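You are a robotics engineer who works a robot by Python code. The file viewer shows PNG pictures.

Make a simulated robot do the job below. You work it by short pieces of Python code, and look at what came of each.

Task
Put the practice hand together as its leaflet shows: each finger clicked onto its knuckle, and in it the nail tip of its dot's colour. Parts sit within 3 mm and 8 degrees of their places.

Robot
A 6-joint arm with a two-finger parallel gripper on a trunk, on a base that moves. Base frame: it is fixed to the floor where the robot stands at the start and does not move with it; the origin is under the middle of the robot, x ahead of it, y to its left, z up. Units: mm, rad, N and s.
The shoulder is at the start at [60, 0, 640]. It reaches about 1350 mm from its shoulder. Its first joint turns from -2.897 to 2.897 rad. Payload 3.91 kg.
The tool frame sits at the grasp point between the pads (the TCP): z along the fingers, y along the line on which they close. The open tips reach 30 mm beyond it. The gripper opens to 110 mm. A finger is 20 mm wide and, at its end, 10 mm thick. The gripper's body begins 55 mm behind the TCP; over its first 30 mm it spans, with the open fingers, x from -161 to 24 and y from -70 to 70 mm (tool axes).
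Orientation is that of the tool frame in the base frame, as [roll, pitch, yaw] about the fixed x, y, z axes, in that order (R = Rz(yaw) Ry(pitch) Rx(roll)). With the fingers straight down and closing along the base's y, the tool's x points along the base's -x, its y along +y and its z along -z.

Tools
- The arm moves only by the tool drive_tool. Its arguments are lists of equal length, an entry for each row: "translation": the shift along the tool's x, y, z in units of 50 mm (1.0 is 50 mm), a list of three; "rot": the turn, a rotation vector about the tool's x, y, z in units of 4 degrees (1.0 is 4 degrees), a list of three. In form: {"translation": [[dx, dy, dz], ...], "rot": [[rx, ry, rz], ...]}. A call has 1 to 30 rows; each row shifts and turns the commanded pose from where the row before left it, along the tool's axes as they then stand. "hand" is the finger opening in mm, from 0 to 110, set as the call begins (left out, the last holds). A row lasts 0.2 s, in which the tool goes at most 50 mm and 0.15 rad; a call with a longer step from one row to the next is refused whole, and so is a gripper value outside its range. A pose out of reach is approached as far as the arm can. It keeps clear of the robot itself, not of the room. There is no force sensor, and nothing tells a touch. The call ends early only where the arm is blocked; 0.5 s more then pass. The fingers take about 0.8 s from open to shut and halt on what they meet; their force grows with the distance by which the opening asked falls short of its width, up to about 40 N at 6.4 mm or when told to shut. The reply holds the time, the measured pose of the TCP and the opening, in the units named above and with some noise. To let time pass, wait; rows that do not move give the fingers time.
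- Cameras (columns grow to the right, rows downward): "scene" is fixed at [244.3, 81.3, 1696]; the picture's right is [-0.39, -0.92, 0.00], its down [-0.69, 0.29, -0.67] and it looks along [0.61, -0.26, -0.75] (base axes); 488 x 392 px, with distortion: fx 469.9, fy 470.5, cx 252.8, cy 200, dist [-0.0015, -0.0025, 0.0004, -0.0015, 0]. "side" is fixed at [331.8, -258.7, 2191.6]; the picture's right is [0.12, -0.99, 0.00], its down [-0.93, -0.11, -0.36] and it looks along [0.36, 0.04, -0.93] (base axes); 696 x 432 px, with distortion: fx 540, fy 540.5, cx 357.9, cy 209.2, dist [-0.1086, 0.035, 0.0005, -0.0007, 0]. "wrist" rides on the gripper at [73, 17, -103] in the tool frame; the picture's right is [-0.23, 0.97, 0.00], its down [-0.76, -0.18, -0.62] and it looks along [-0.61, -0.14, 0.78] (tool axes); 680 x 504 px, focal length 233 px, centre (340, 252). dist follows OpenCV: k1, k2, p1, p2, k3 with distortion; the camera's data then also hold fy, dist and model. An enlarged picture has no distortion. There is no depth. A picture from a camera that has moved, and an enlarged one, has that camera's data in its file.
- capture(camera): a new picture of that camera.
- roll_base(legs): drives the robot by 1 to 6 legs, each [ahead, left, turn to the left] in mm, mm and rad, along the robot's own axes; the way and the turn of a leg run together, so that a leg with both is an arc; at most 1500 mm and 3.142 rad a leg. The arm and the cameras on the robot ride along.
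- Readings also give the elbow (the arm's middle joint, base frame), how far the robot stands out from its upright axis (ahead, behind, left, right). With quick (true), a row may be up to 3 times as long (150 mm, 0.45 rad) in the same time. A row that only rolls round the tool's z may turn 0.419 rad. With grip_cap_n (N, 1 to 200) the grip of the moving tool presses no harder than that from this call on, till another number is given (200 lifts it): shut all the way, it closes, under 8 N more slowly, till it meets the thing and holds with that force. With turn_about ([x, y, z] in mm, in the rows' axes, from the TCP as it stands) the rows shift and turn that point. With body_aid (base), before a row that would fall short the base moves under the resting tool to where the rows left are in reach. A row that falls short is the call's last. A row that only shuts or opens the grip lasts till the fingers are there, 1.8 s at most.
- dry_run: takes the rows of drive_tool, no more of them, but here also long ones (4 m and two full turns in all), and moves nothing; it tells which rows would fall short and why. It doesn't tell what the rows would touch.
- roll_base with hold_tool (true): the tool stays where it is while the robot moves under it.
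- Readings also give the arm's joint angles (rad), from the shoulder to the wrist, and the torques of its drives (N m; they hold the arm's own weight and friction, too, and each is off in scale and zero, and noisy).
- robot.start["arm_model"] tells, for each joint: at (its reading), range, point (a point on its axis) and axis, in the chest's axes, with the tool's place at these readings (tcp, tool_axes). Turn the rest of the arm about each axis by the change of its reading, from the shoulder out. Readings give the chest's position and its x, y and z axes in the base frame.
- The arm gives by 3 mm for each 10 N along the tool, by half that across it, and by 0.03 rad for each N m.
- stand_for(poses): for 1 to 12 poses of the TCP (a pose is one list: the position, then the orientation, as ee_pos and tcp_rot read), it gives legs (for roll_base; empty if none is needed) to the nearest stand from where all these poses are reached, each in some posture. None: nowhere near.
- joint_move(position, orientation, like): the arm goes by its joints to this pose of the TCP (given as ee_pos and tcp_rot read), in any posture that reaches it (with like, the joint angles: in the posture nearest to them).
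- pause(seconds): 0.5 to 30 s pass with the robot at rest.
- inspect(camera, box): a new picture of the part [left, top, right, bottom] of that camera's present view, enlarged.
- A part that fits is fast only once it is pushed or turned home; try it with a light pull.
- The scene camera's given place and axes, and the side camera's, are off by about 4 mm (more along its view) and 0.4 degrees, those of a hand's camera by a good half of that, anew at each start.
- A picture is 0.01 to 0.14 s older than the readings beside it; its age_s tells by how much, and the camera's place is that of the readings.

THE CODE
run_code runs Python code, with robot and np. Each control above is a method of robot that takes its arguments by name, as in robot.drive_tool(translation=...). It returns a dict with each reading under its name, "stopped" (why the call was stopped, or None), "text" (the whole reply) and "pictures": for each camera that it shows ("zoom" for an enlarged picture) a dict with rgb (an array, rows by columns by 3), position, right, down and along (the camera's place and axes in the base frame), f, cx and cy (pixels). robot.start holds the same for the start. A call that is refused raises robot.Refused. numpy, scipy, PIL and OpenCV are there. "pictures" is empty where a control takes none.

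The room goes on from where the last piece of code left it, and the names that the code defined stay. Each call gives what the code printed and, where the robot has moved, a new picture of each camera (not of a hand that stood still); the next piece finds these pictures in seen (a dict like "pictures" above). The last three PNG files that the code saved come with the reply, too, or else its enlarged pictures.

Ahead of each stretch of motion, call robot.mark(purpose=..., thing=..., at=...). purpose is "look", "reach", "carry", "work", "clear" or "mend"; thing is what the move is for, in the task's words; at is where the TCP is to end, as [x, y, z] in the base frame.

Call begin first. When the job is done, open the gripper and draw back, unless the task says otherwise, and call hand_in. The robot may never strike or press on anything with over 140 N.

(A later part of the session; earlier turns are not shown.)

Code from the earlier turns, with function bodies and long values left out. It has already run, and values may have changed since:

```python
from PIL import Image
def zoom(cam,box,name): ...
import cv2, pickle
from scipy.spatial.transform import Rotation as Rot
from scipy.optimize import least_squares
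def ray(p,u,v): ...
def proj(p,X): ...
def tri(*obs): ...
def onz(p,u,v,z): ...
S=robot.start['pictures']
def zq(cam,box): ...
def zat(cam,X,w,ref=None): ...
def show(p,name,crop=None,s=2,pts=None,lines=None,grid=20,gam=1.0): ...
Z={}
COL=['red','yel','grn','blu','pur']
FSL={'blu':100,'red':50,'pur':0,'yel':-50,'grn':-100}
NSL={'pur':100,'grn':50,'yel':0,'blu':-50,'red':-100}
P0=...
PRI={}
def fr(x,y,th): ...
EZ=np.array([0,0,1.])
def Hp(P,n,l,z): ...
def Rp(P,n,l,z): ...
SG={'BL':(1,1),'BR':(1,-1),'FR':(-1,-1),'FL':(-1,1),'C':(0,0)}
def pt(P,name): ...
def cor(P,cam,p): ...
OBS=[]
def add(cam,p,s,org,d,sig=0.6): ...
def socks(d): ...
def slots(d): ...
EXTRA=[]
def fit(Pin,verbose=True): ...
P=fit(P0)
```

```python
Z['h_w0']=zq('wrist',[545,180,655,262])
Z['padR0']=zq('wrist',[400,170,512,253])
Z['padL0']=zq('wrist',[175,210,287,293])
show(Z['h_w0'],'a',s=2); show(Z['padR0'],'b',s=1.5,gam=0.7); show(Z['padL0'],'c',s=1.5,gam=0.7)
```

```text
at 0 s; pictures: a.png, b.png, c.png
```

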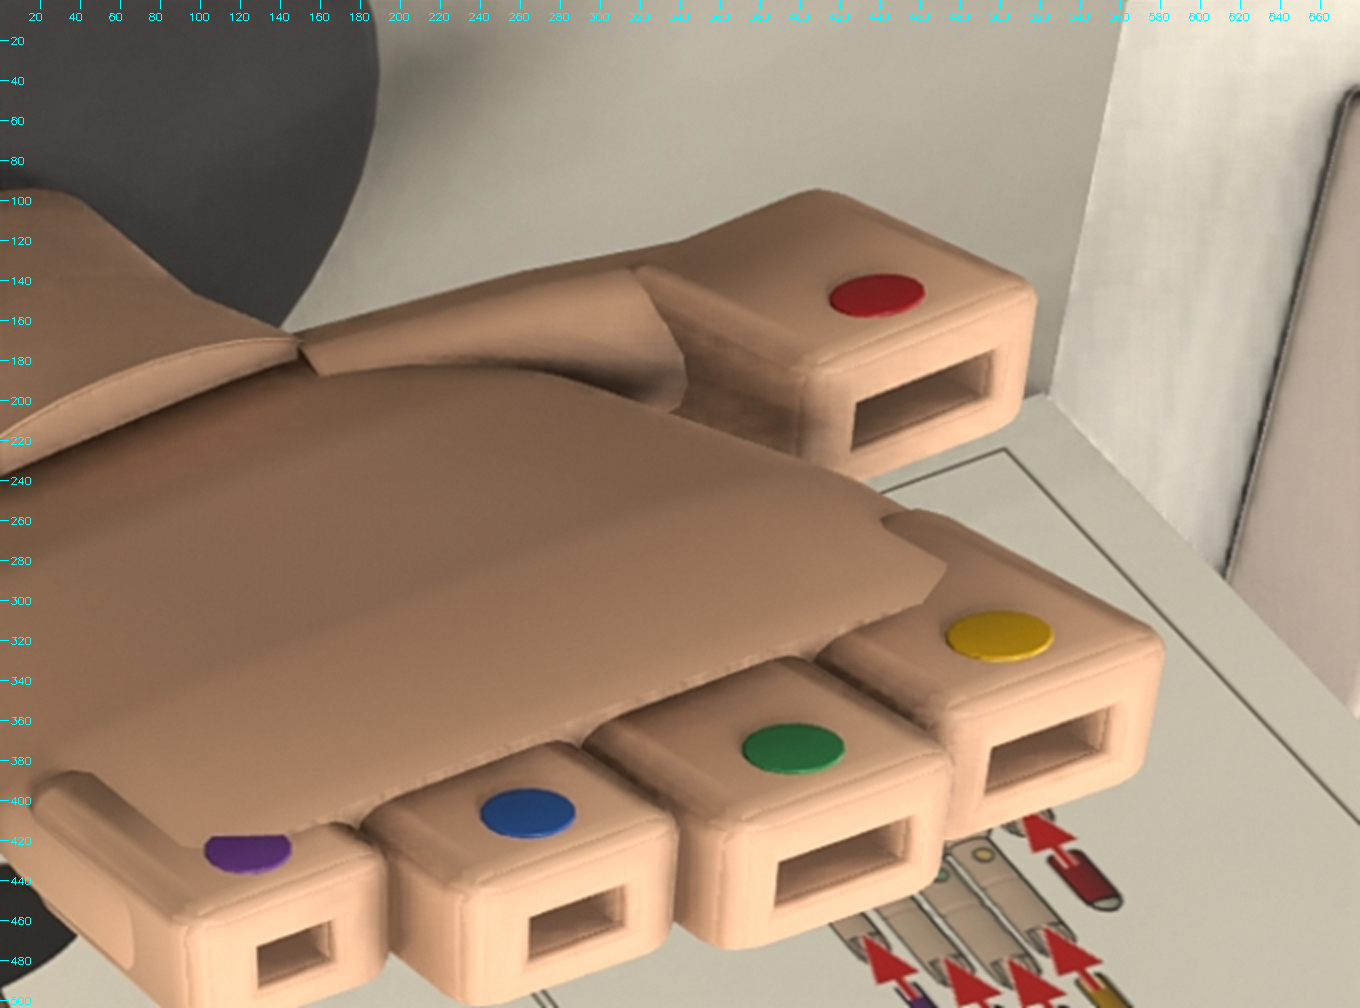

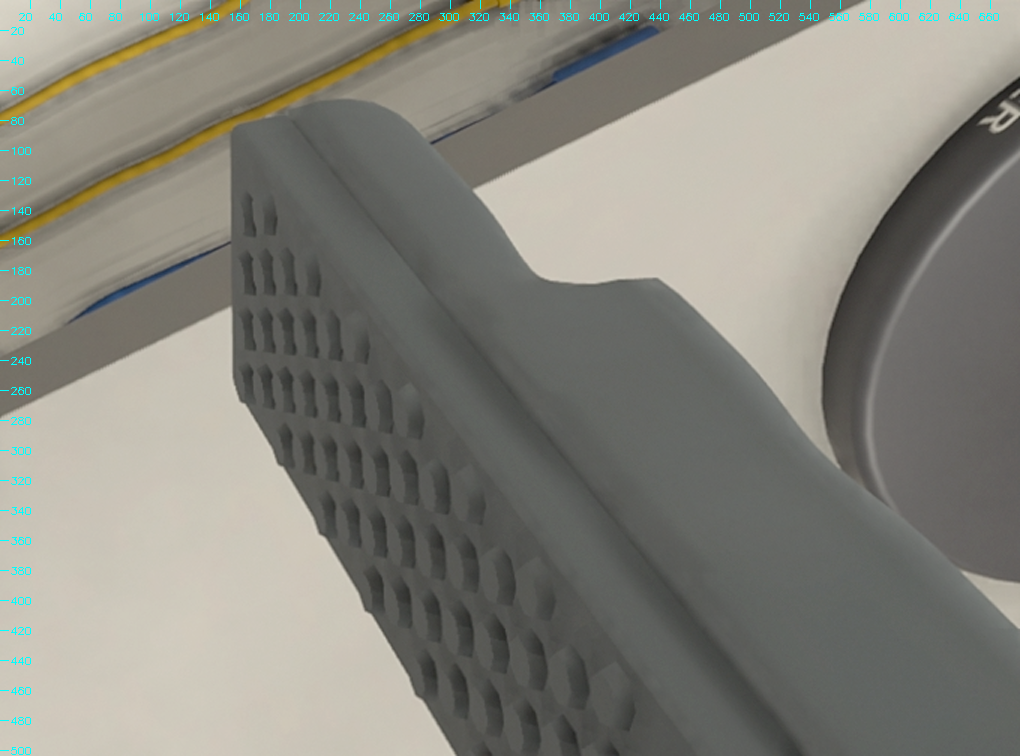

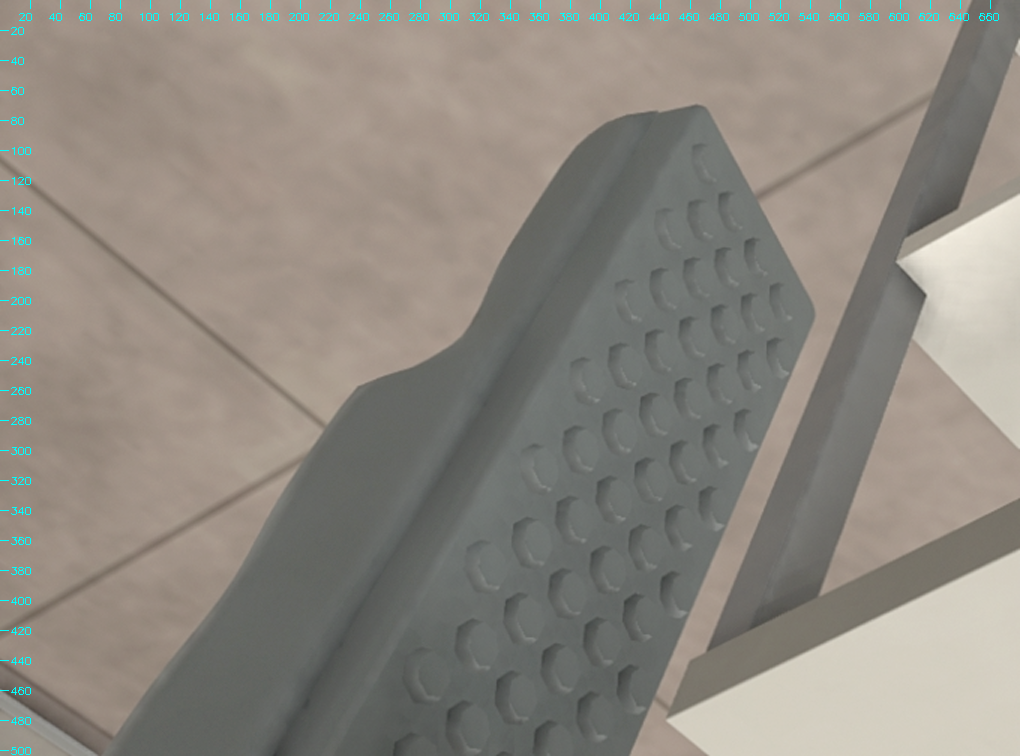

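```python
add('wrist',Z['h_w0'],2,(0,0),socks({'red':[(994,398),(849,455),(851,401),(998,348)],'yel':[(1113,750),(984,800),(987,750),(1120,702)],'grn':[(909,862),(775,913),(776,864),(913,815)],'blu':[(625,932),(528,968),(528,919),(627,885)],'pur':[(335,963),(258,992),(257,948),(335,919)]}),sig=1.0)
P=fit(P)
robot.mark(purpose='reach',thing='middle finger (green dot)',at=list(Rp(P,0,-100,P['rz']+65)))
r=robot.roll_base(legs=[[230,-380,0]])
print(r['text'])
LOG=[r]
```

```text
rms 0.8587352727141685
  big scene sock.red.BR [-1.55 -0.82]
  big side sock.yel.FR [ 1.6  -0.46]
hx=698.27±2.77, hy=4.55±2.31, hth=0.3384±0.0040, sd=8.25±0.07, rx=1036.70±4.63, ry=-359.70±2.79, rth=0.4466±0.0035, rz=823.31±4.53, L=249.60±1.36, W=29.20±0.31, D=89.92±0.53, W2=23.00±0.29, rz2=823.57±4.49, nd=5.08±0.11, pitch=1.0031±0.0055, a_red=52.28±0.31, z_red=912.24±3.97, w_red=14.49±0.15, nw_red=17.33±0.29, dr_red=10.73±0.25, a_yel=23.04±0.15, z_yel=966.37±3.68, w_yel=11.49±0.13, nw_yel=13.96±0.23, dr_yel=8.79±0.26, z_grn=971.31±3.64, w_grn=12.81±0.13, nw_grn=14.70±0.27, dr_grn=9.18±0.30, a_blu=-23.06±0.14, z_blu=967.50±3.65, w_blu=9.76±0.12, nw_blu=13.48±0.30, dr_blu=8.32±0.27, a_pur=-45.99±0.25, z_pur=958.55±3.69, w_pur=8.38±0.13, nw_pur=11.17±0.26, dr_pur=7.28±0.25, dz=11.77±0.28, scene0=-0.06±2.00, scene1=1.03±1.88, scene2=-0.26±2.98, scene3=0.0013±0.0020, scene4=0.0070±0.0024, scene5=-0.0054±0.0029, side0=-0.81±2.27, side1=0.62±2.31, side2=-0.33±4.02, side3=-0.0001±0.0018, side4=0.0003±0.0021, side5=-0.0053±0.0032, wrist0=-0.27±1.60, wrist1=0.64±1.64, wrist2=0.47±2.70, wrist3=0.0021±0.0025, wrist4=-0.0008±0.0028, wrist5=0.0015±0.0026, no=0.04±0.14
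time: 2.9
ee_pos: [709.4, -726.0, 1129.3]
tcp_rot: [3.14, -0.003, 3.138]
width: 110.1
joint angles: [0.688, -0.072, 0.0, 1.541, 0.0, 1.672, -0.688]
joint torques: [0.32, -22.99, 0.33, -28.12, 0.24, 0.13, -0.28]
elbow: [288.7, -382.4, 1235.4]
robot x, y, heading: [229.3, -376.5, -0.004]
stands out: [646.0, 305.0, 305.0, 416.0]
chest position: [288.9, -378.7, 640.1]
chest axes: [[1.0, -0.003, -0.0023], [0.003, 1.0, 0.0012], [0.0023, -0.0012, 1.0]]
at 3 s; pictures: scene, wrist, side
```

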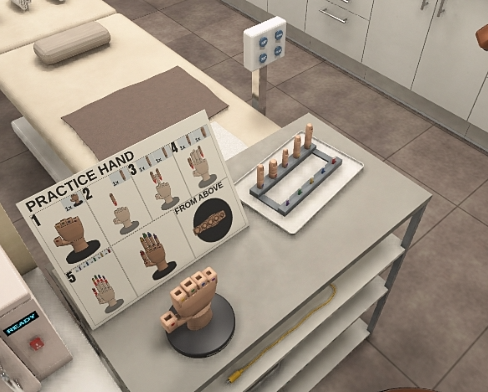

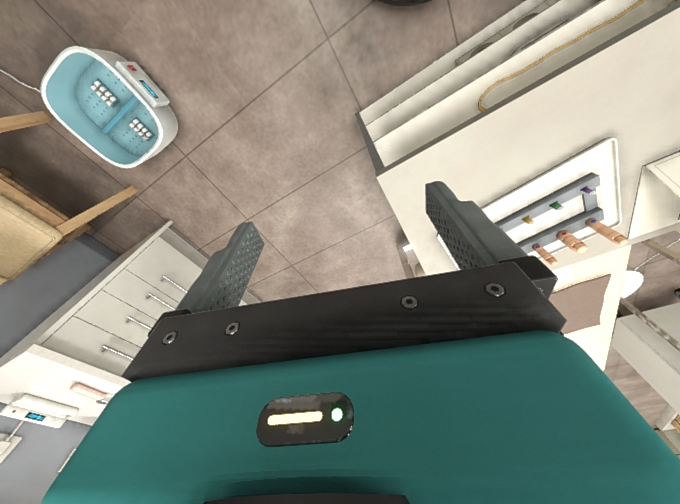

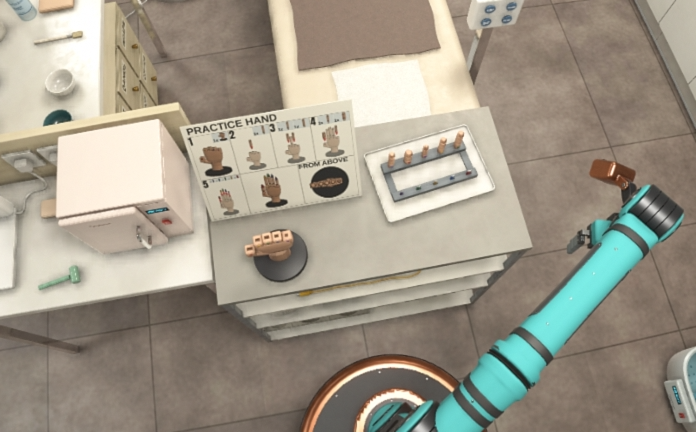

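```python
np.set_printoptions(precision=4,suppress=True,linewidth=160)
print({k:v for k,v in seen['wrist'].items() if k!='rgb'})
print({k:v for k,v in r['pictures']['wrist'].items() if k!='rgb'})
print(r['ee_pos'],r['tcp_rot'])
Z['r_w1']=zq('wrist',[505,168,635,272])
print({k:v for k,v in Z['r_w1'].items() if k!='rgb'})
Q=cor(P,'wrist',Z['r_w1'])
names=['fbar.BL','fbar.FL','nbar.BL','nbar.FL']+[f'slot.{c}.{k}' for c in ['pur','grn','yel'] for k in ['BL','FL','FR','BR']]+['dot.blu','dot.red','dot.pur']
print({n:(proj(Q,pt(P,n))*2).round() for n in names})
show(Z['r_w1'],'a',s=2)
```

```text
{'position': array([ 636.9, -708.3, 1232.1]), 'right': array([0.2295, 0.9733, 0.0014]), 'down': array([ 0.7627, -0.1807,  0.621 ]), 'along': array([ 0.6047, -0.1414, -0.7839]), 'f': 232.6, 'cx': 340.0, 'cy': 252.0, 'age_s': 0.035}
Traceback (most recent call last):
  File "code14", line 4, in <module>
    print({k:v for k,v in r['pictures']['wrist'].items() if k!='rgb'})
                          ~~~~~~~~~~~~~^^^^^^^^^
KeyError: 'wrist'
at 3 s; pictures: none, as the robot has not moved
```

```python
print(r['ee_pos'],r['tcp_rot'])
Z['r_w1']=zq('wrist',[505,168,635,272])
print({k:v for k,v in Z['r_w1'].items() if k!='rgb'})
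for i in range(3):
    p=robot.capture(camera='wrist')['pictures']['wrist'];print(p['position'],p['along'],p['age_s'])
d=robot.dry_run(translation=[[0,0,0]],rot=[[0,0,0]]);print(d)
Q=cor(P,'wrist',Z['r_w1'])
names=['fbar.BL','fbar.FL','nbar.BL','nbar.FL']+[f'slot.{c}.{k}' for c in ['pur','grn','yel'] for k in ['BL','FL','FR','BR']]+['dot.blu','dot.red','dot.pur']
print({n:(proj(Q,pt(P,n))*2).round() for n in names})
show(Z['r_w1'],'a',s=2)
```

```text
[709.4, -726.0, 1129.3] [3.14, -0.003, 3.138]
{'position': array([ 636.9, -708.3, 1232.1]), 'right': array([0.2295, 0.9733, 0.0014]), 'down': array([ 0.7627, -0.1807,  0.621 ]), 'along': array([ 0.6047, -0.1414, -0.7839]), 'f': 1127.1, 'cx': -774.6, 'cy': 407.1, 'age_s': 0.035}
[ 636.9 -708.3 1232.1] [ 0.6047 -0.1414 -0.7839] 0.035
[ 636.9 -708.3 1232.1] [ 0.6047 -0.1414 -0.7839] 0.035
[ 636.9 -708.3 1232.1] [ 0.6047 -0.1414 -0.7839] 0.035
{'stopped': None, 'text': 'every row is in reach', 'every row is in reach': '', 'pictures': {}}
{'fbar.BL': array([1024.,  503.]), 'fbar.FL': array([1013.,  406.]), 'nbar.BL': array([987., 171.]), 'nbar.FL': array([976.,  77.]), 'slot.pur.BL': array([862., 196.]), 'slot.pur.FL': array([859., 176.]), 'slot.pur.FR': array([790., 211.]), 'slot.pur.BR': array([793., 231.]), 'slot.grn.BL': array([572., 342.]), 'slot.grn.FL': array([567., 324.]), 'slot.grn.FR': array([483., 367.]), 'slot.grn.BR': array([488., 384.]), 'slot.yel.BL': array([293., 483.]), 'slot.yel.FL': array([287., 466.]), 'slot.yel.FR': array([214., 503.]), 'slot.yel.BR': array([220., 519.]), 'dot.blu': array([921., 523.]), 'dot.red': array([635., 644.]), 'dot.pur': array([377., 772.])}
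at 3 s; pictures: scene, wrist, side, a.png
```

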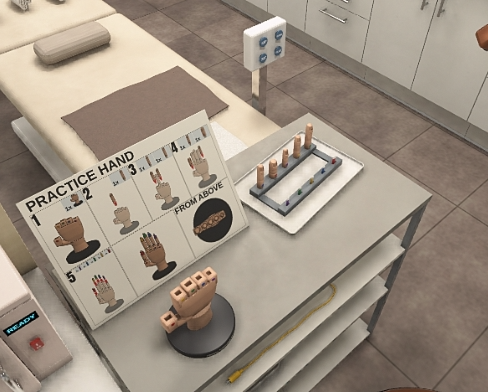

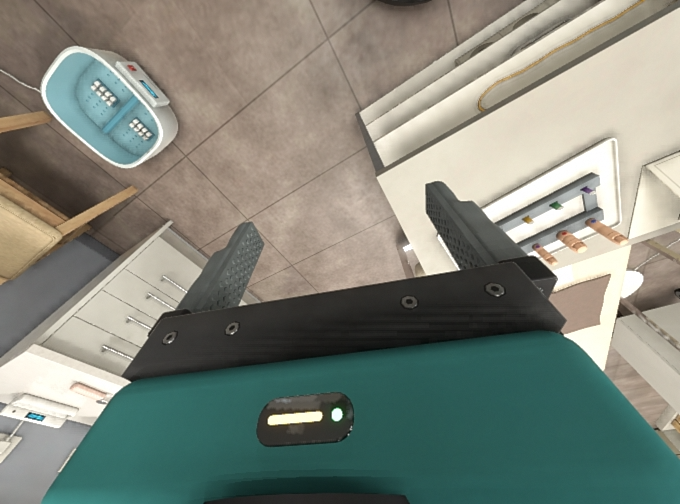

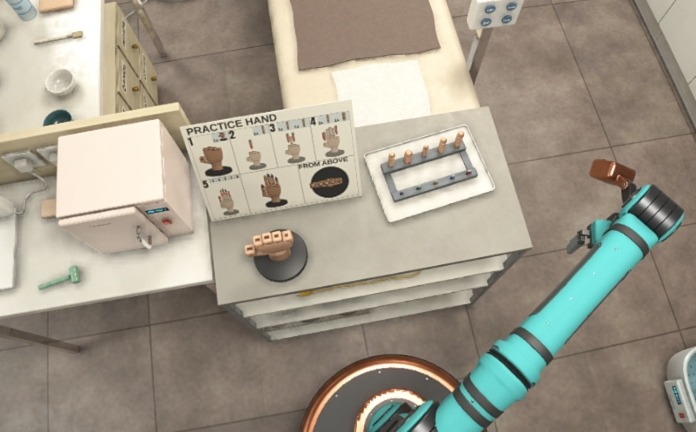

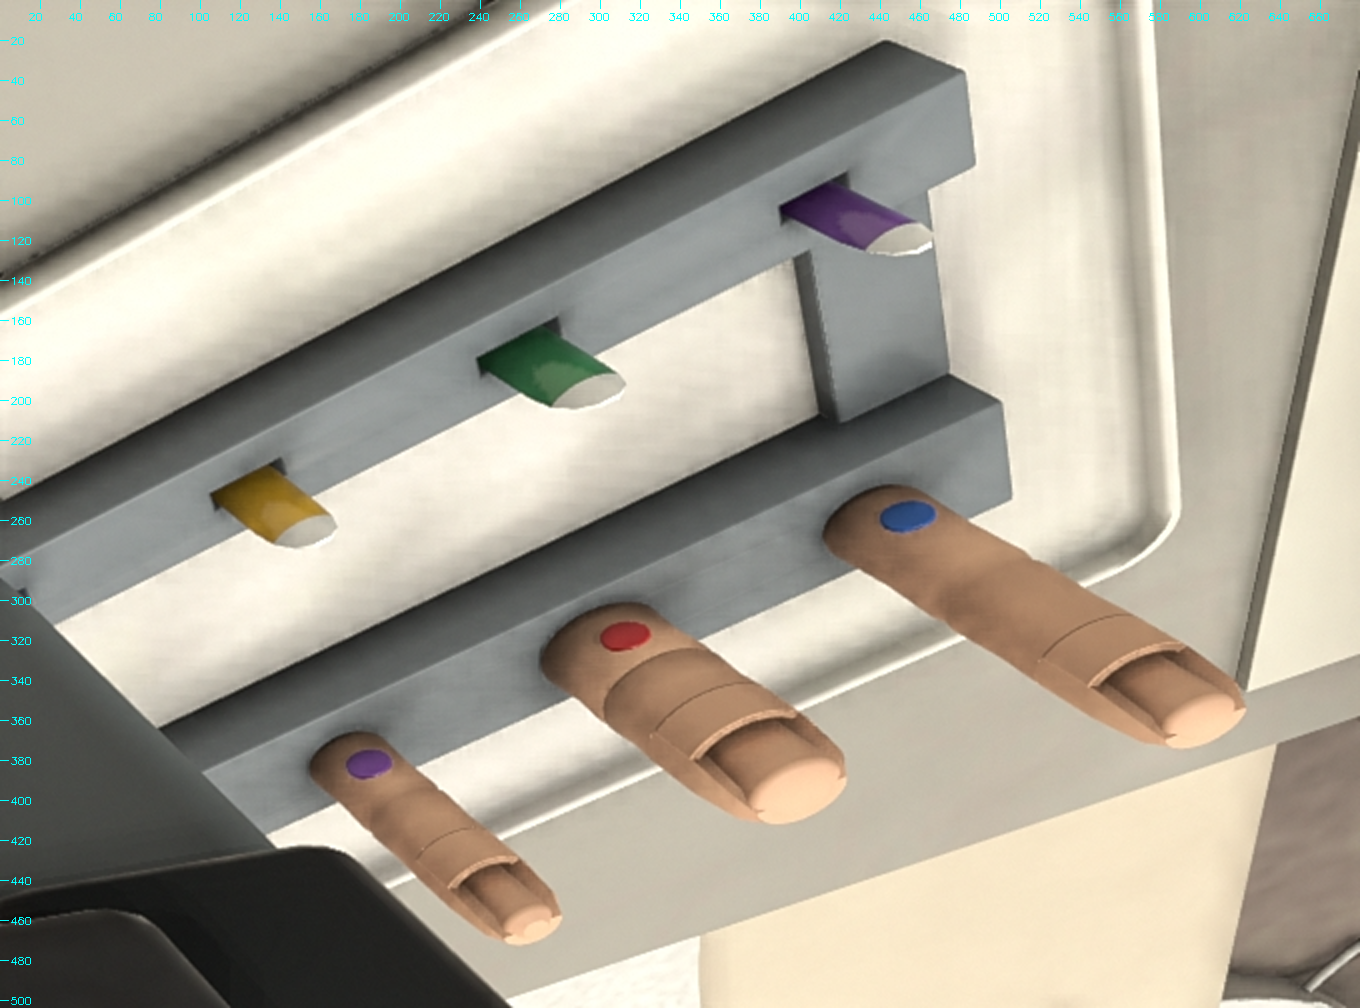

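```python
from scipy.spatial.transform import Slerp
np.set_printoptions(precision=2,suppress=True,linewidth=160)
# per-stand noise of the wrist camera's given pose
def pid(p): return 'w%d_%d_%d'%tuple(np.round(np.array(p['position'])*10))
def cor(P,cam,p):
    A=np.stack([p['right'],p['down'],p['along']],1)
    U,_,Vt=np.linalg.svd(A);A=U@Vt
    e=np.array([P[f'{cam}{i}'] for i in range(6)])
    if cam=='wrist':
        k=pid(p); e=e+np.array([P.get(f'{k}_{i}',0) for i in range(6)])
    B=A@Rot.from_rotvec(e[3:]).as_matrix()
    q=dict(p);q['position']=p['position']+A@e[:3];q['right'],q['down'],q['along']=B.T
    return q
def stand(p):
    k=pid(p)
    for i in range(6):
        P.setdefault(f'{k}_{i}',0.); PRI[f'{k}_{i}']=(0,0.6 if i<3 else 0.0015)
def rep(P,keys=None):
    print(', '.join(f'{k}={v:.4f}' if abs(v)<0.5 else f'{k}={v:.2f}' for k,v in P.items() if not(k[0]=='w' and k[1].isdigit()) and (keys is None or any(k.startswith(s) for s in keys))))
stand(Z['h_w0']);stand(Z['r_w1'])
add('wrist',Z['r_w1'],2,(0,0),{'fbar.BL':(1013,498),'fbar.FL':(1002,402),'nbar.BL':(976,165),'nbar.FL':(965,71),'slot.pur.FL':(848,171),'slot.pur.FR':(779,206),'slot.pur.BR':(781,225),'slot.grn.FL':(557,317),'slot.grn.FR':(476,359),'slot.grn.BR':(480,376),'slot.yel.FL':(281,457),'slot.yel.FR':(209,495),'dot.blu':(908,516),'dot.red':(625,636),'dot.pur':(369,764)},sig=0.8)
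PRI['pitch']=(1,0.002)
P=fit(P,False);rep(P)
def Rt(th,tilt=0.):
    o,N,Lf=fr(0,0,th); R=np.stack([Lf,N,-EZ],1)
    return R@Rot.from_rotvec([0,-tilt,0]).as_matrix()    # tilt>0: body leans to the left
CMD={'p':np.array(r['ee_pos'])*0.5+0.5*(seen['wrist']['position']-Rot.from_euler('xyz',[np.pi,0,np.pi-0.0033]).as_matrix()@np.array([73.05,16.97,-103.3])),'R':Rot.from_euler('xyz',[np.pi,0,np.pi-0.0033]).as_matrix()}
def plan(wps,v=42,w=0.13,rad=40,ease=True,slow_end=None):
    pts=[CMD['p']]+[np.array(a,float) for a,_ in wps]; Rs=[CMD['R']]
    for _,R in wps: Rs.append(Rs[-1] if R is None else R)
    sl=Slerp(np.arange(len(Rs)),Rot.from_matrix(np.array(Rs)))
    n=len(pts); rad=np.broadcast_to(rad,(max(n-2,1),)); X=[];U=[]
    L=[max(np.linalg.norm(pts[i+1]-pts[i]),1e-6) for i in range(n-1)]
    def at(u): i=min(int(u),n-2); return pts[i]+(u-i)*(pts[i+1]-pts[i])
    u0=0
    for i in range(1,n):
        if i<n-1:
            a=i-min(rad[i-1]/L[i-1],0.5 if i>1 else 0.9); b=i+min(rad[i-1]/L[i],0.5 if i<n-2 else 0.9)
        else: a=b=i
        for u in np.linspace(u0,a,60): X.append(at(u));U.append(u)
        if i<n-1:
            for t in np.linspace(0,1,60):
                X.append((1-t)**2*at(a)+2*t*(1-t)*pts[i]+t*t*at(b));U.append((1-t)**2*a+2*t*(1-t)*i+t*t*b)
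        u0=b
    X=np.array(X);U=np.clip(U,0,n-1);RR=sl(U)
    ds=np.linalg.norm(np.diff(X,axis=0),axis=1); da=(RR[:-1].inv()*RR[1:]).magnitude()
    s=np.r_[0,np.cumsum(ds)]; sm=(s[1:]+s[:-1])/2; vv=np.full(len(ds),float(v))
    if ease: vv=np.minimum(vv,np.minimum(np.sqrt(36+2*14*sm),np.sqrt(16+2*10*(s[-1]-sm))))
    if slow_end: vv=np.where(s[-1]-sm<slow_end[0],np.minimum(vv,slow_end[1]),vv)
    T=np.r_[0,np.cumsum(np.maximum(ds/vv,da/w)+1e-9)]
    N=max(1,int(np.ceil(T[-1]-1e-3))); tt=np.linspace(0,T[-1],N+1)[1:]
    PX=np.stack([np.interp(tt,T,X[:,k]) for k in range(3)],1); PR=sl(np.clip(np.interp(tt,T,U),0,n-1)).as_matrix()
    tr=[];ro=[];p,R=CMD['p'],CMD['R']
    for x,Q in zip(PX,PR):
        tr.append((R.T@(x-p)/50).tolist()); ro.append((Rot.from_matrix(R.T@Q).as_rotvec()/np.radians(4)).tolist()); p,R=x,Q
    return tr,ro,p,R
def meas(r): return np.array(r['ee_pos']),Rot.from_euler('xyz',r['tcp_rot']).as_matrix()
def go(wps,hand=None,cap=None,pre=0,post=0,**kw):
    tr,ro,p,R=plan(wps,**kw) if wps else ([],[],CMD['p'],CMD['R'])
    z=[[0,0,0]];tr=z*pre+tr+z*post;ro=z*pre+ro+z*post
    assert len(tr)<=30,len(tr)
    a={} if hand is None else {'hand':hand}
    if cap: a['grip_cap_n']=cap
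    r=robot.drive_tool(translation=tr,rot=ro,**a)
    CMD['p'],CMD['R']=p,R; r['cmd']=(p.copy(),R.copy()); LOG.append(r)
    m,Rm=meas(r)
    print(f"t={r['time']} rows={len(tr)} stopped={r['stopped']} w={r['width']} cmd={p} meas-cmd(tool)={R.T@(m-p)} rot(mrad)={Rot.from_matrix(R.T@Rm).as_rotvec()*1000} tq={r['joint torques']}")
    return r
tg=Rp(P,0,-100,P['rz']+80+62); Rr=Rt(P['rth'])
wp=[(tg+[-25,-20,45],Rr),(tg,Rr)]
tr,ro,_,_=plan(wp,rad=60);print(len(tr),robot.dry_run(translation=tr,rot=ro)['text'])
r=go(wp,hand=40,rad=60);print(r['text'])
```

```text
hx=697.32, hy=5.04, hth=0.3374, sd=8.24, rx=1034.88, ry=-358.80, rth=0.4450, rz=822.30, L=249.10, W=29.15, D=89.88, W2=22.99, rz2=822.55, nd=5.06, pitch=1.00, a_red=52.36, z_red=911.90, w_red=14.49, nw_red=17.26, dr_red=10.72, a_yel=23.03, z_yel=966.08, w_yel=11.48, nw_yel=13.91, dr_yel=8.79, z_grn=971.00, w_grn=12.80, nw_grn=14.54, dr_grn=9.19, a_blu=-23.04, z_blu=967.17, w_blu=9.75, nw_blu=13.43, dr_blu=8.29, a_pur=-45.93, z_pur=958.19, w_pur=8.37, nw_pur=11.22, dr_pur=7.27, dz=11.62, scene0=0.2738, scene1=0.4730, scene2=0.1346, scene3=-0.0008, scene4=0.0066, scene5=-0.0043, side0=0.1193, side1=0.75, side2=1.65, side3=-0.0011, side4=-0.0011, side5=-0.0039, wrist0=0.1807, wrist1=0.4797, wrist2=-0.4409, wrist3=0.0030, wrist4=-0.0004, wrist5=0.0010, no=0.0418
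15 every row is in reach
t=7.1 rows=15 stopped=None w=40.6 cmd=[1077.93 -449.06  964.3 ] meas-cmd(tool)=[ 1.28 -2.3  -1.  ] rot(mrad)=[4.59 4.   0.8 ] tq=[-0.11, -48.44, -0.13, -27.06, -0.04, 0.05, -0.04]
time: 7.1
ee_pos: [1075.3, -448.9, 965.3]
tcp_rot: [-3.137, -0.004, 2.015]
width: 40.6
joint angles: [0.086, 0.333, 0.0, 1.34, 0.002, 1.468, 1.037]
joint torques: [-0.11, -48.44, -0.13, -27.06, -0.04, 0.05, -0.04]
elbow: [522.5, -399.7, 1187.9]
joints allow a turn about the tool's z of: [1.92, -4.014]
robot x, y, heading: [229.3, -376.4, -0.004]
stands out: [967.0, 305.0, 305.0, 305.0]
chest position: [289.6, -378.8, 639.1]
chest axes: [[1.0, -0.0029, -0.0045], [0.0029, 1.0, 0.0003], [0.0045, -0.0003, 1.0]]
at 7 s; pictures: scene, wrist, side
```

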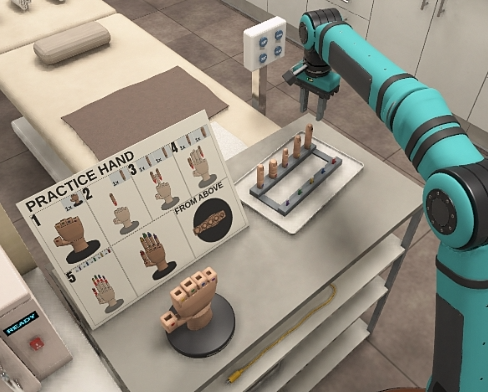

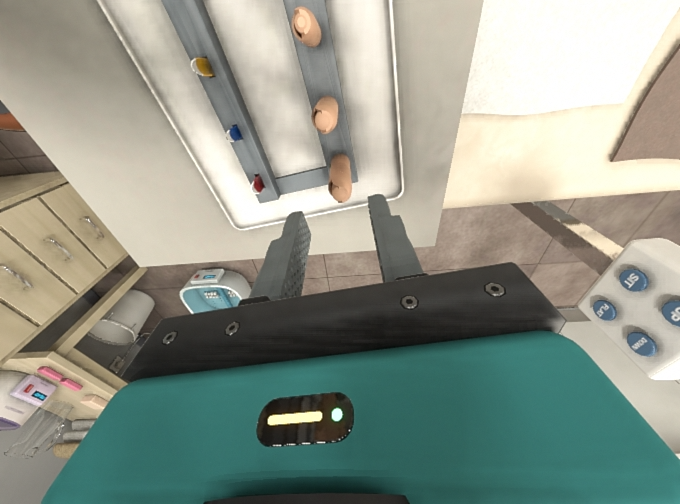

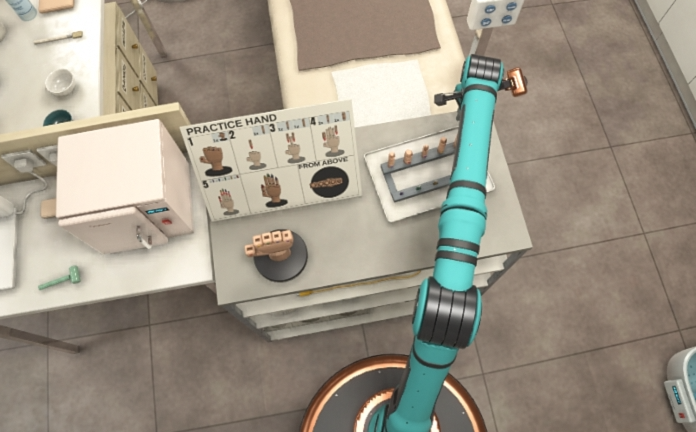

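```python
np.set_printoptions(precision=4,suppress=True,linewidth=160)
print({k:v for k,v in seen['wrist'].items() if k!='rgb'})
np.set_printoptions(precision=2,suppress=True,linewidth=160)
Z['g_w']=zq('wrist',[283,140,396,224]); Z['g_w2']=zq('wrist',[170,40,370,215]); Z['g_sc']=zq('scene',[270,50,360,150]); Z['g_si']=zq('side',[425,55,541,127])
Z['g_w3']=zq('wrist',[215,140,300,210]);Z['g_w4']=zq('wrist',[170,45,270,150]); Z['g_w5']=zq('wrist',[265,0,365,145])
show(Z['g_w'],'a',s=2); show(Z['g_w2'],'b',s=2); show(Z['g_sc'],'c',s=2.5)
```

```text
{'position': array([1060.4, -373.8, 1069. ]), 'right': array([ 0.9768,  0.2143, -0.0032]), 'down': array([ 0.1699, -0.7653,  0.6208]), 'along': array([ 0.1306, -0.6069, -0.7839]), 'f': 232.6, 'cx': 340.0, 'cy': 252.0, 'age_s': 0.016}
at 7 s; pictures: a.png, b.png, c.png
```

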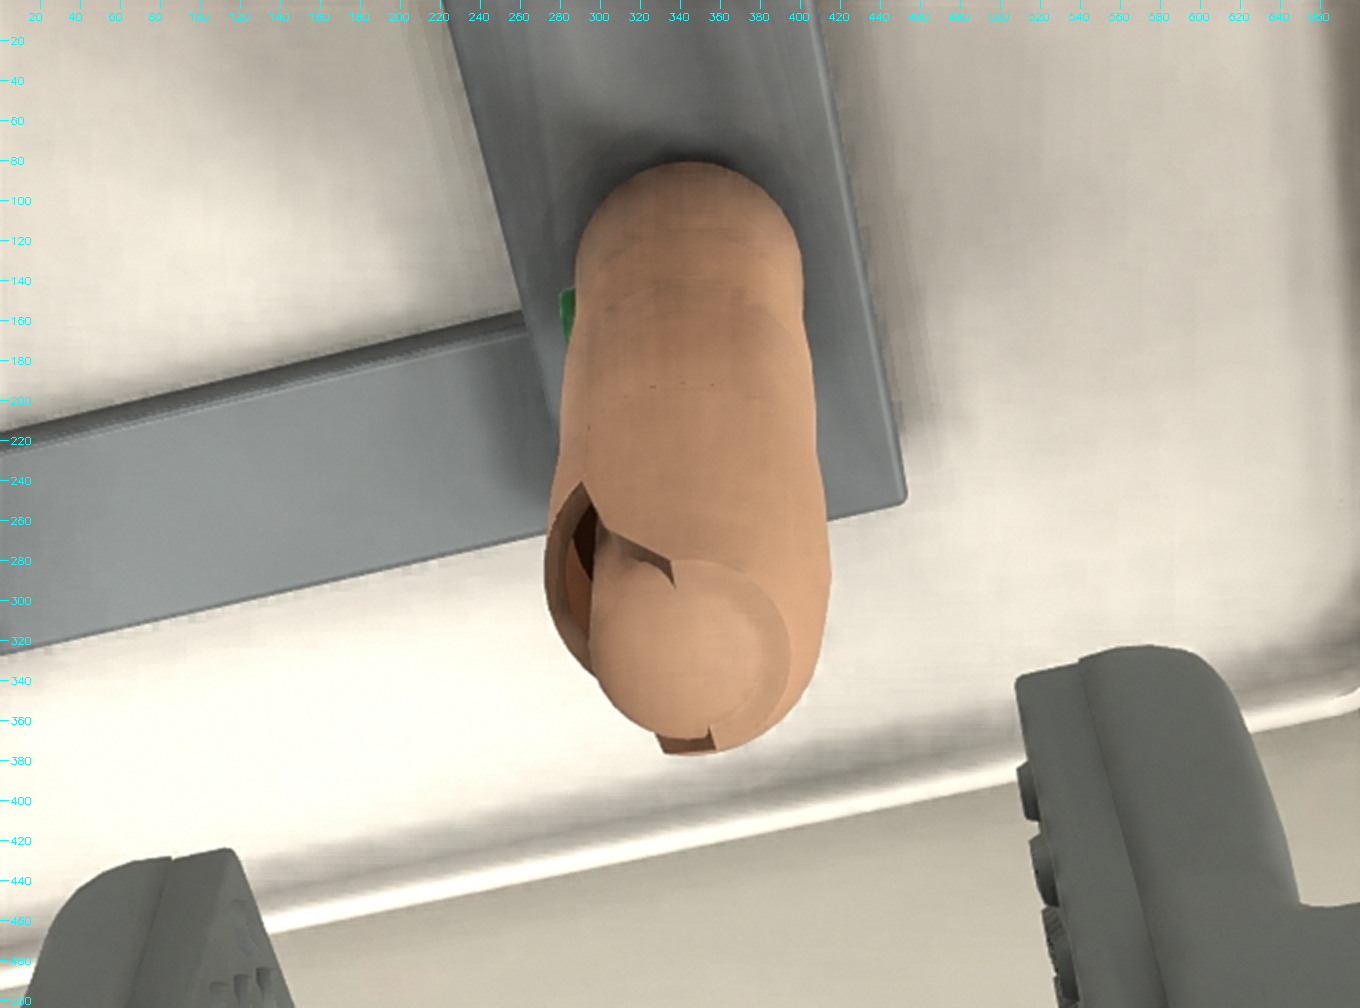

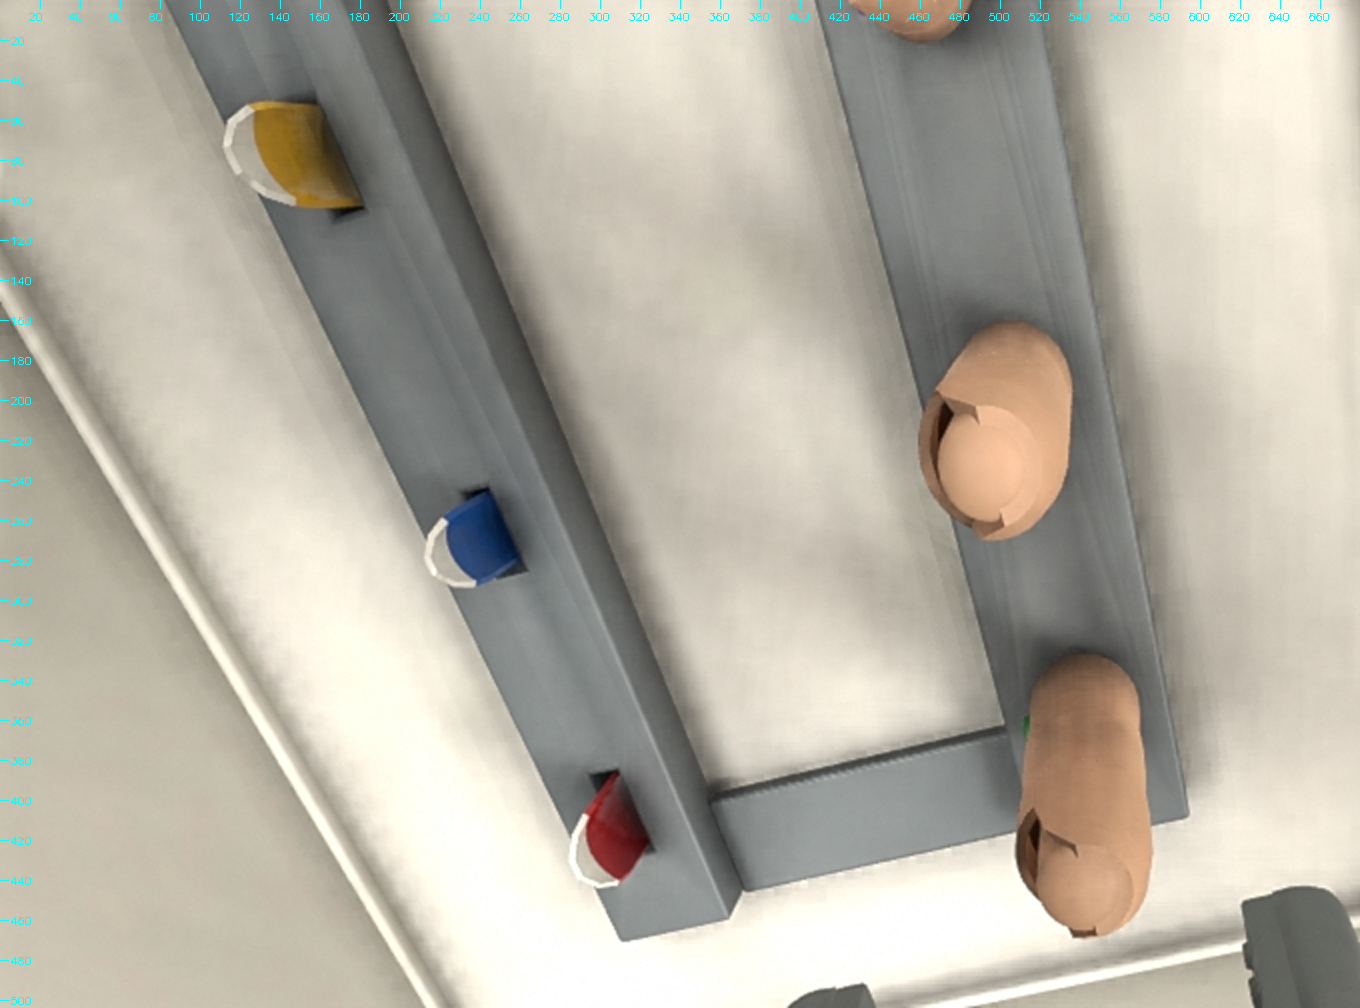

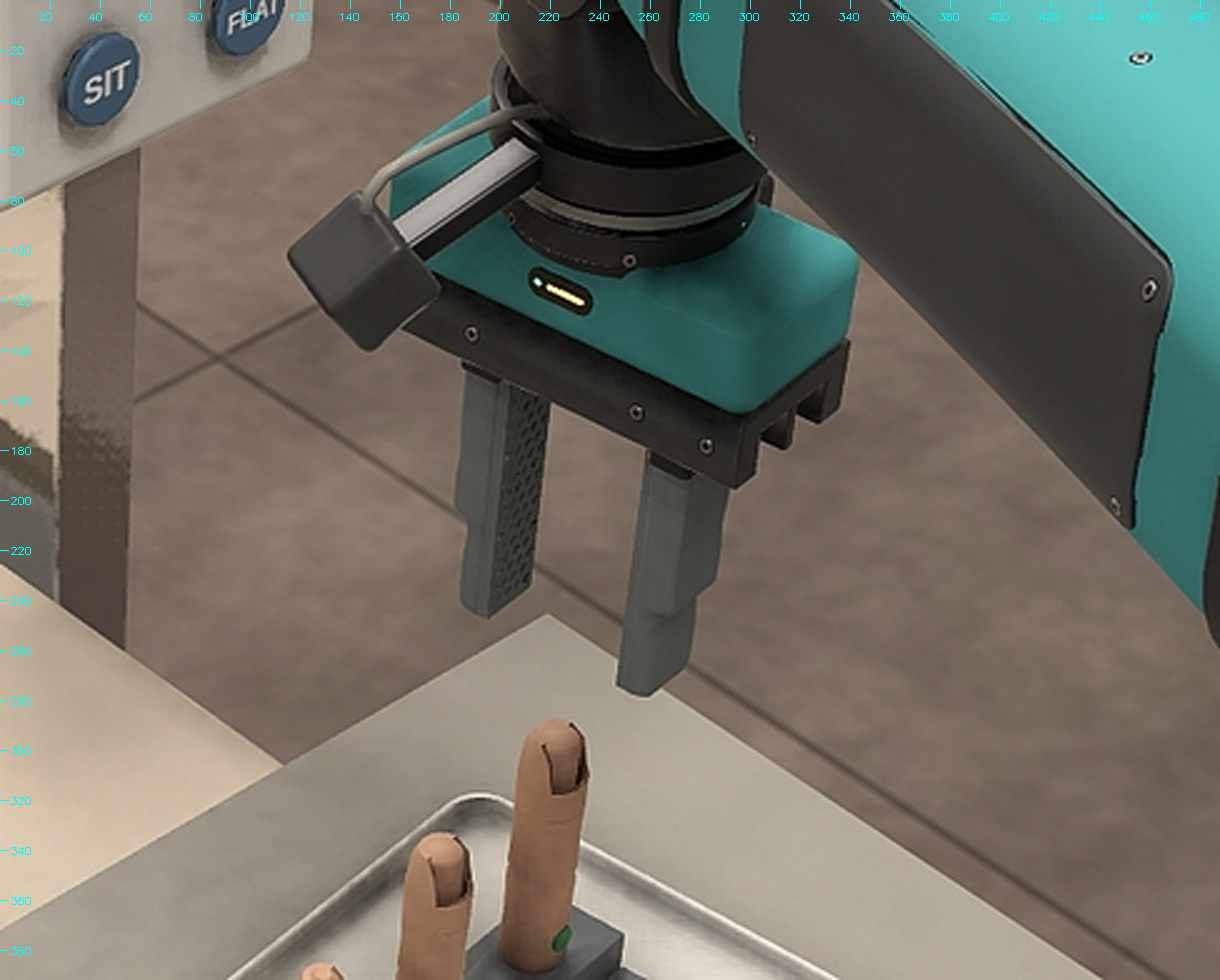

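```python
_r=np.array([-0.2263,0.974,0]);_r/=np.linalg.norm(_r);_a=np.array([-0.6061,-0.1406,0.7829]);_a-=_r*(_a@_r);_a/=np.linalg.norm(_a)
RTC=np.stack([_r,np.cross(_a,_r),_a],1); PTC=np.array([73.05,16.97,-103.3])
STANDS={}
def stand(p):
    k=pid(p); STANDS[k]={a:b for a,b in p.items() if a!='rgb'}
    for i in range(6):
        P.setdefault(f'{k}_{i}',0.); PRI[f'{k}_{i}']=(0,0.6 if i<3 else 0.0015)
    return k
def toolpose(P,k):
    p=STANDS[k]
    A=np.stack([p['right'],p['down'],p['along']],1);U,_,Vt=np.linalg.svd(A);A=U@Vt
    e=np.array([P.get(f'{k}_{i}',0) for i in range(6)])
    B=A@Rot.from_rotvec(e[3:]).as_matrix(); R=B@RTC.T
    return p['position']+A@e[:3]-R@PTC,R
_pt0=pt
def pt(P,name):
    t=name.split('.')
    if t[0]=='pad':   # pad.stand.side.xsign.opening
        o,R=toolpose(P,t[1]); return o+R@np.array([int(t[3])*P['px'],int(t[2])*(float(t[4])/20+P['py']),P['pz']])
    return _pt0(P,name)
P.update(px=10.,py=0.3,pz=30.);PRI['pz']=(30,0.3)
k0=stand(Z['h_w0']);k1=stand(Z['r_w1']);k2=stand(Z['g_w'])
add('wrist',Z['padR0'],1.5,(0,0),{f'pad.{k0}.1.1.1100':(232,124),f'pad.{k0}.1.-1.1100':(234,392)},sig=1.5)
add('wrist',Z['padL0'],1.5,(0,0),{f'pad.{k0}.-1.1.1100':(704,103),f'pad.{k0}.-1.-1.1100':(817,312)},sig=1.5)
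add('wrist',Z['g_w'],2,(0,0),{f'pad.{k2}.1.1.400':(1013,677),f'pad.{k2}.-1.1.400':(233,847),'fbar.BR':(908,503)},sig=1.2)
add('wrist',Z['g_w2'],2,(0,0),{'nbar.FR':(622,941),'nbar.BR':(728,918),'fbar.BR':(1188,817),'slot.red.FL':(589,775),'slot.red.BL':(620,769),'slot.red.BR':(654,851),'slot.blu.FL':(461,493),'slot.blu.BL':(489,487),'slot.blu.BR':(528,572),'slot.yel.BR':(365,209),'slot.yel.BL':(317,101)},sig=0.8)
add('scene',Z['g_sc'],2.5,(0,0),{f'pad.{k2}.1.1.400':(489,619),f'pad.{k2}.1.-1.400':(532,588),f'pad.{k2}.-1.1.400':(616,685)},sig=0.8)
def fit(Pin,verbose=True,free=None):
    keys=[k for k in Pin if free is None or any(k.startswith(s) for s in free)]
    def res(x):
        P=dict(Pin);P.update(zip(keys,x));r=[];cc={}
        for cam,p,k,u,v,sig in OBS:
            if id(p) not in cc: cc[id(p)]=cor(P,cam,p)
            r.extend((proj(cc[id(p)],pt(P,k))-[u,v])/sig)
        for k,(m,s) in PRI.items(): r.append((P[k]-m)/s)
        for f in EXTRA: r.extend(f(P))
        return np.array(r)
    s=least_squares(res,[Pin[k] for k in keys],x_scale='jac',loss='soft_l1',f_scale=2,max_nfev=15)
    P=dict(Pin);P.update(zip(keys,s.x)); C=np.linalg.pinv(s.jac.T@s.jac); SD.update(zip(keys,np.sqrt(np.diag(C))))
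    r=s.fun[:2*len(OBS)].reshape(-1,2)
    print('rms',np.sqrt((r**2).mean()))
    if verbose:
        for o,e in zip(OBS,r):
            if np.abs(e).max()>2.7: print('  big',o[0],o[2],e*o[5])
    return P
SD={}
P=fit(P);rep(P);print({k:round(SD[k],4) for k in ['hx','hy','z_grn','rx','ry','rz','wrist0','wrist1','wrist2','wrist3','wrist4','wrist5']})
for k in (k0,k1,k2):
    o,R=toolpose(P,k);print(k,o,Rot.from_matrix(R).as_euler('xyz')*1000,np.array([P[f'{k}_{i}']*(1 if i<3 else 1000) for i in range(6)]))
o,R=toolpose(P,k2);print('finger base in tool',R.T@(Rp(P,0,-100,P['rz'])-o),'top',R.T@(Rp(P,0,-100,P['rz']+80)-o),'rot vs rack',Rot.from_matrix(Rt(P['rth']).T@R).as_rotvec()*1000)
```

```text
rms 0.8788535898692942
  big wrist slot.yel.BR [1.08 2.57]
hx=696.75, hy=7.30, hth=0.3364, sd=8.25, rx=1034.27, ry=-356.87, rth=0.4442, rz=821.50, L=249.20, W=29.29, D=90.10, W2=23.00, rz2=821.76, nd=5.11, pitch=1.00, a_red=52.53, z_red=911.06, w_red=14.51, nw_red=17.02, dr_red=10.79, a_yel=23.08, z_yel=965.37, w_yel=11.50, nw_yel=13.51, dr_yel=8.87, z_grn=970.31, w_grn=12.83, nw_grn=14.54, dr_grn=9.28, a_blu=-23.08, z_blu=966.47, w_blu=9.77, nw_blu=13.33, dr_blu=8.36, a_pur=-46.00, z_pur=957.47, w_pur=8.38, nw_pur=11.22, dr_pur=7.34, dz=11.65, scene0=-0.74, scene1=1.01, scene2=-2.09, scene3=-0.0016, scene4=0.0061, scene5=-0.0035, side0=0.0058, side1=1.02, side2=0.62, side3=-0.0013, side4=-0.0025, side5=-0.0030, wrist0=1.54, wrist1=-0.78, wrist2=-1.29, wrist3=0.0033, wrist4=-0.0008, wrist5=0.0010, no=0.1065, px=9.88, py=1.07, pz=29.99
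{'hx': np.float64(0.9222), 'hy': np.float64(0.8344), 'z_grn': np.float64(1.0231), 'rx': np.float64(0.6923), 'ry': np.float64(0.5912), 'rz': np.float64(0.8269), 'wrist0': np.float64(0.2458), 'wrist1': np.float64(0.3311), 'wrist2': np.float64(0.492), 'wrist3': np.float64(0.0017), 'wrist4': np.float64(0.0014), 'wrist5': np.float64(0.0012)}
w4094_-3291_12335 [ 482.44 -346.05 1129.78] [3141.44   -0.93 3140.65] [ 0.09 -0.15  0.33  0.96 -0.82  0.57]
w6369_-7083_12321 [ 709.84 -725.17 1129.04] [3139.31   -0.69 3138.56] [ 0.09  0.2  -0.26 -0.34  0.65  0.24]
w10604_-3738_10690 [1076.1  -447.16  965.63] [-3138.33    -2.4   2016.23] [-0.09  0.18  0.08 -0.13  0.31 -1.27]
finger base in tool [ -0.85   1.49 144.12] top [-0.66  1.23 64.12] rot vs rack [ 3.27  2.4  -1.28]
at 7 s; pictures: none, as the robot has not moved
```

```python
from scipy.ndimage import map_coordinates, gaussian_filter, gaussian_filter1d
def skin(p):
    im=p['rgb'].astype(float); return (im[...,0]-im[...,2])/(im.sum(2)+30)
def samp(im,uv): return map_coordinates(im,[uv[...,1]-0.5,uv[...,0]-0.5],order=1,mode='nearest')
def profile(q,B,ax,hs,r0,win=3.0,mode='skin'):
    out=[]; im=q['rgb'].astype(float); sk=skin(q)
    for h in hs:
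        C=B+ax*h; d=C-q['position']; s=np.cross(d,ax); s/=np.linalg.norm(s); e=[]
        for sg in (-1,1):
            rr=np.arange(r0-win,r0+win,0.02)
            X=C+sg*rr[:,None]*s
            if mode=='skin':
                v=np.mean([samp(sk,proj(q,X+ax*dh)) for dh in(-.6,0,.6)],0); g=-gaussian_filter1d(v,8,order=1)
            else:
                g=sum(gaussian_filter1d(np.mean([samp(im[...,c],proj(q,X+ax*dh)) for dh in(-.6,0,.6)],0),8,order=1)**2 for c in range(3))
            e.append(sg*rr[np.argmax(g)])
        out.append((h,(e[0]+e[1])/2,(e[1]-e[0])/2))
    return np.array(out),s
for nm,cam in [('g_w','wrist'),('r_sc2','scene'),('r_si','side')]:
    q=cor(P,cam,Z[nm]); o,s=profile(q,Rp(P,0,-100,P['rz']),EZ,np.arange(2,80,5),9,mode='rgb')
    print(nm,'dir',Rt(P['rth']).T@s);print(o.T)
# heights of finger tops
def hts(c,obs):
    X,e=tri(*[(cor(P,cam,Z[n]),u/s,v/s) for cam,n,s,u,v in obs]); o,N,Lf=fr(P['rx'],P['ry'],P['rth'])
    print(c,'n,l,h',(X-o)@N,(X-o)@Lf,X[2]-P['rz'],e)
hts('grn notchL',[('wrist','g_w',2,676,587),('scene','r_sc2',2.5,569,73),('side','r_si',2,1056,38)])
hts('grn notchR',[('wrist','g_w',2,710,727),('scene','r_sc2',2.5,609,45),('side','r_si',2,1102,26)])
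hts('grn collarL',[('wrist','g_w',2,581,482),('scene','r_sc2',2.5,581,151),('side','r_si',2,1050,90)])
```

```text
g_w dir [ 0.24 -0.97  0.  ]
[[ 2.    7.   12.   17.   22.   27.   32.   37.   42.   47.   52.   57.   62.   67.   72.   77.  ]
 [-0.08 -0.11 -0.09 -0.08 -0.1  -0.09 -0.11 -0.1  -0.11 -0.14 -1.52 -0.38 -0.14 -0.16 -0.21 -0.51]
 [ 9.82  9.65  9.49  9.64  9.84  9.87  9.87  9.8   9.63  9.74  8.5   9.68  9.86  9.74  9.23  8.39]]
r_sc2 dir [-0.53 -0.85  0.  ]
[[ 2.    7.   12.   17.   22.   27.   32.   37.   42.   47.   52.   57.   62.   67.   72.   77.  ]
 [-0.23  0.52 -0.75 -0.12 -0.08 -0.2  -0.17 -0.15 -0.19 -0.22 -0.23 -0.13 -0.23 -1.   -0.62 -0.81]
 [ 9.73  9.54  8.75  9.28  9.36  9.62  9.33  9.67  9.59  9.28  9.59  9.79  9.71  8.9   8.86  8.15]]
r_si dir [-0.77 -0.64  0.  ]
[[ 2.    7.   12.   17.   22.   27.   32.   37.   42.   47.   52.   57.   62.   67.   72.   77.  ]
 [ 0.13  0.06  0.2  -0.84  0.12  0.13  0.12  0.11  1.15  0.07  0.04  0.07  0.09  0.08  0.06  0.08]
 [ 9.73  9.74  9.42 10.26  9.52  9.67  9.6   9.69 10.57  9.37  9.58  9.75  9.79  9.72  9.26  8.72]]
grn notchL n,l,h 0.760112705936434 -94.45659831352292 79.9539182489342 [0.46 0.24 0.27]
grn notchR n,l,h 0.41892996481323863 -105.05186909991973 79.71872085084806 [0.22 0.23 0.07]
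grn collarL n,l,h -5.086523069646022 -92.22214557160969 66.9472945572594 [0.45 0.24 0.61]
at 7 s; pictures: none, as the robot has not moved
```

```python
def corrected(true,des_p,des_R):
    o,R=true
    dR=des_R@R.T
    return CMD['p']+(np.array(des_p)-o), dR@CMD['R']
true=toolpose(P,k2)
tp,tR=corrected(true,Rp(P,0,-100,P['rz']+52),Rt(P['rth']))
print(tp-CMD['p'])
r=go([(np.r_[tp[:2],CMD['p'][2]-25],tR),(tp,tR)],rad=15,v=25)
```

```text
[  1.14  -0.01 -92.12]
t=8.7 rows=6 stopped=None w=40.6 cmd=[1079.07 -449.07  872.18] meas-cmd(tool)=[ 1.82 -1.09 -0.93] rot(mrad)=[ 0.67 -0.6  -1.47] tq=[-0.43, -49.12, -0.68, -27.45, 0.09, -0.07, -0.17]
at 9 s; pictures: scene, wrist, side
```

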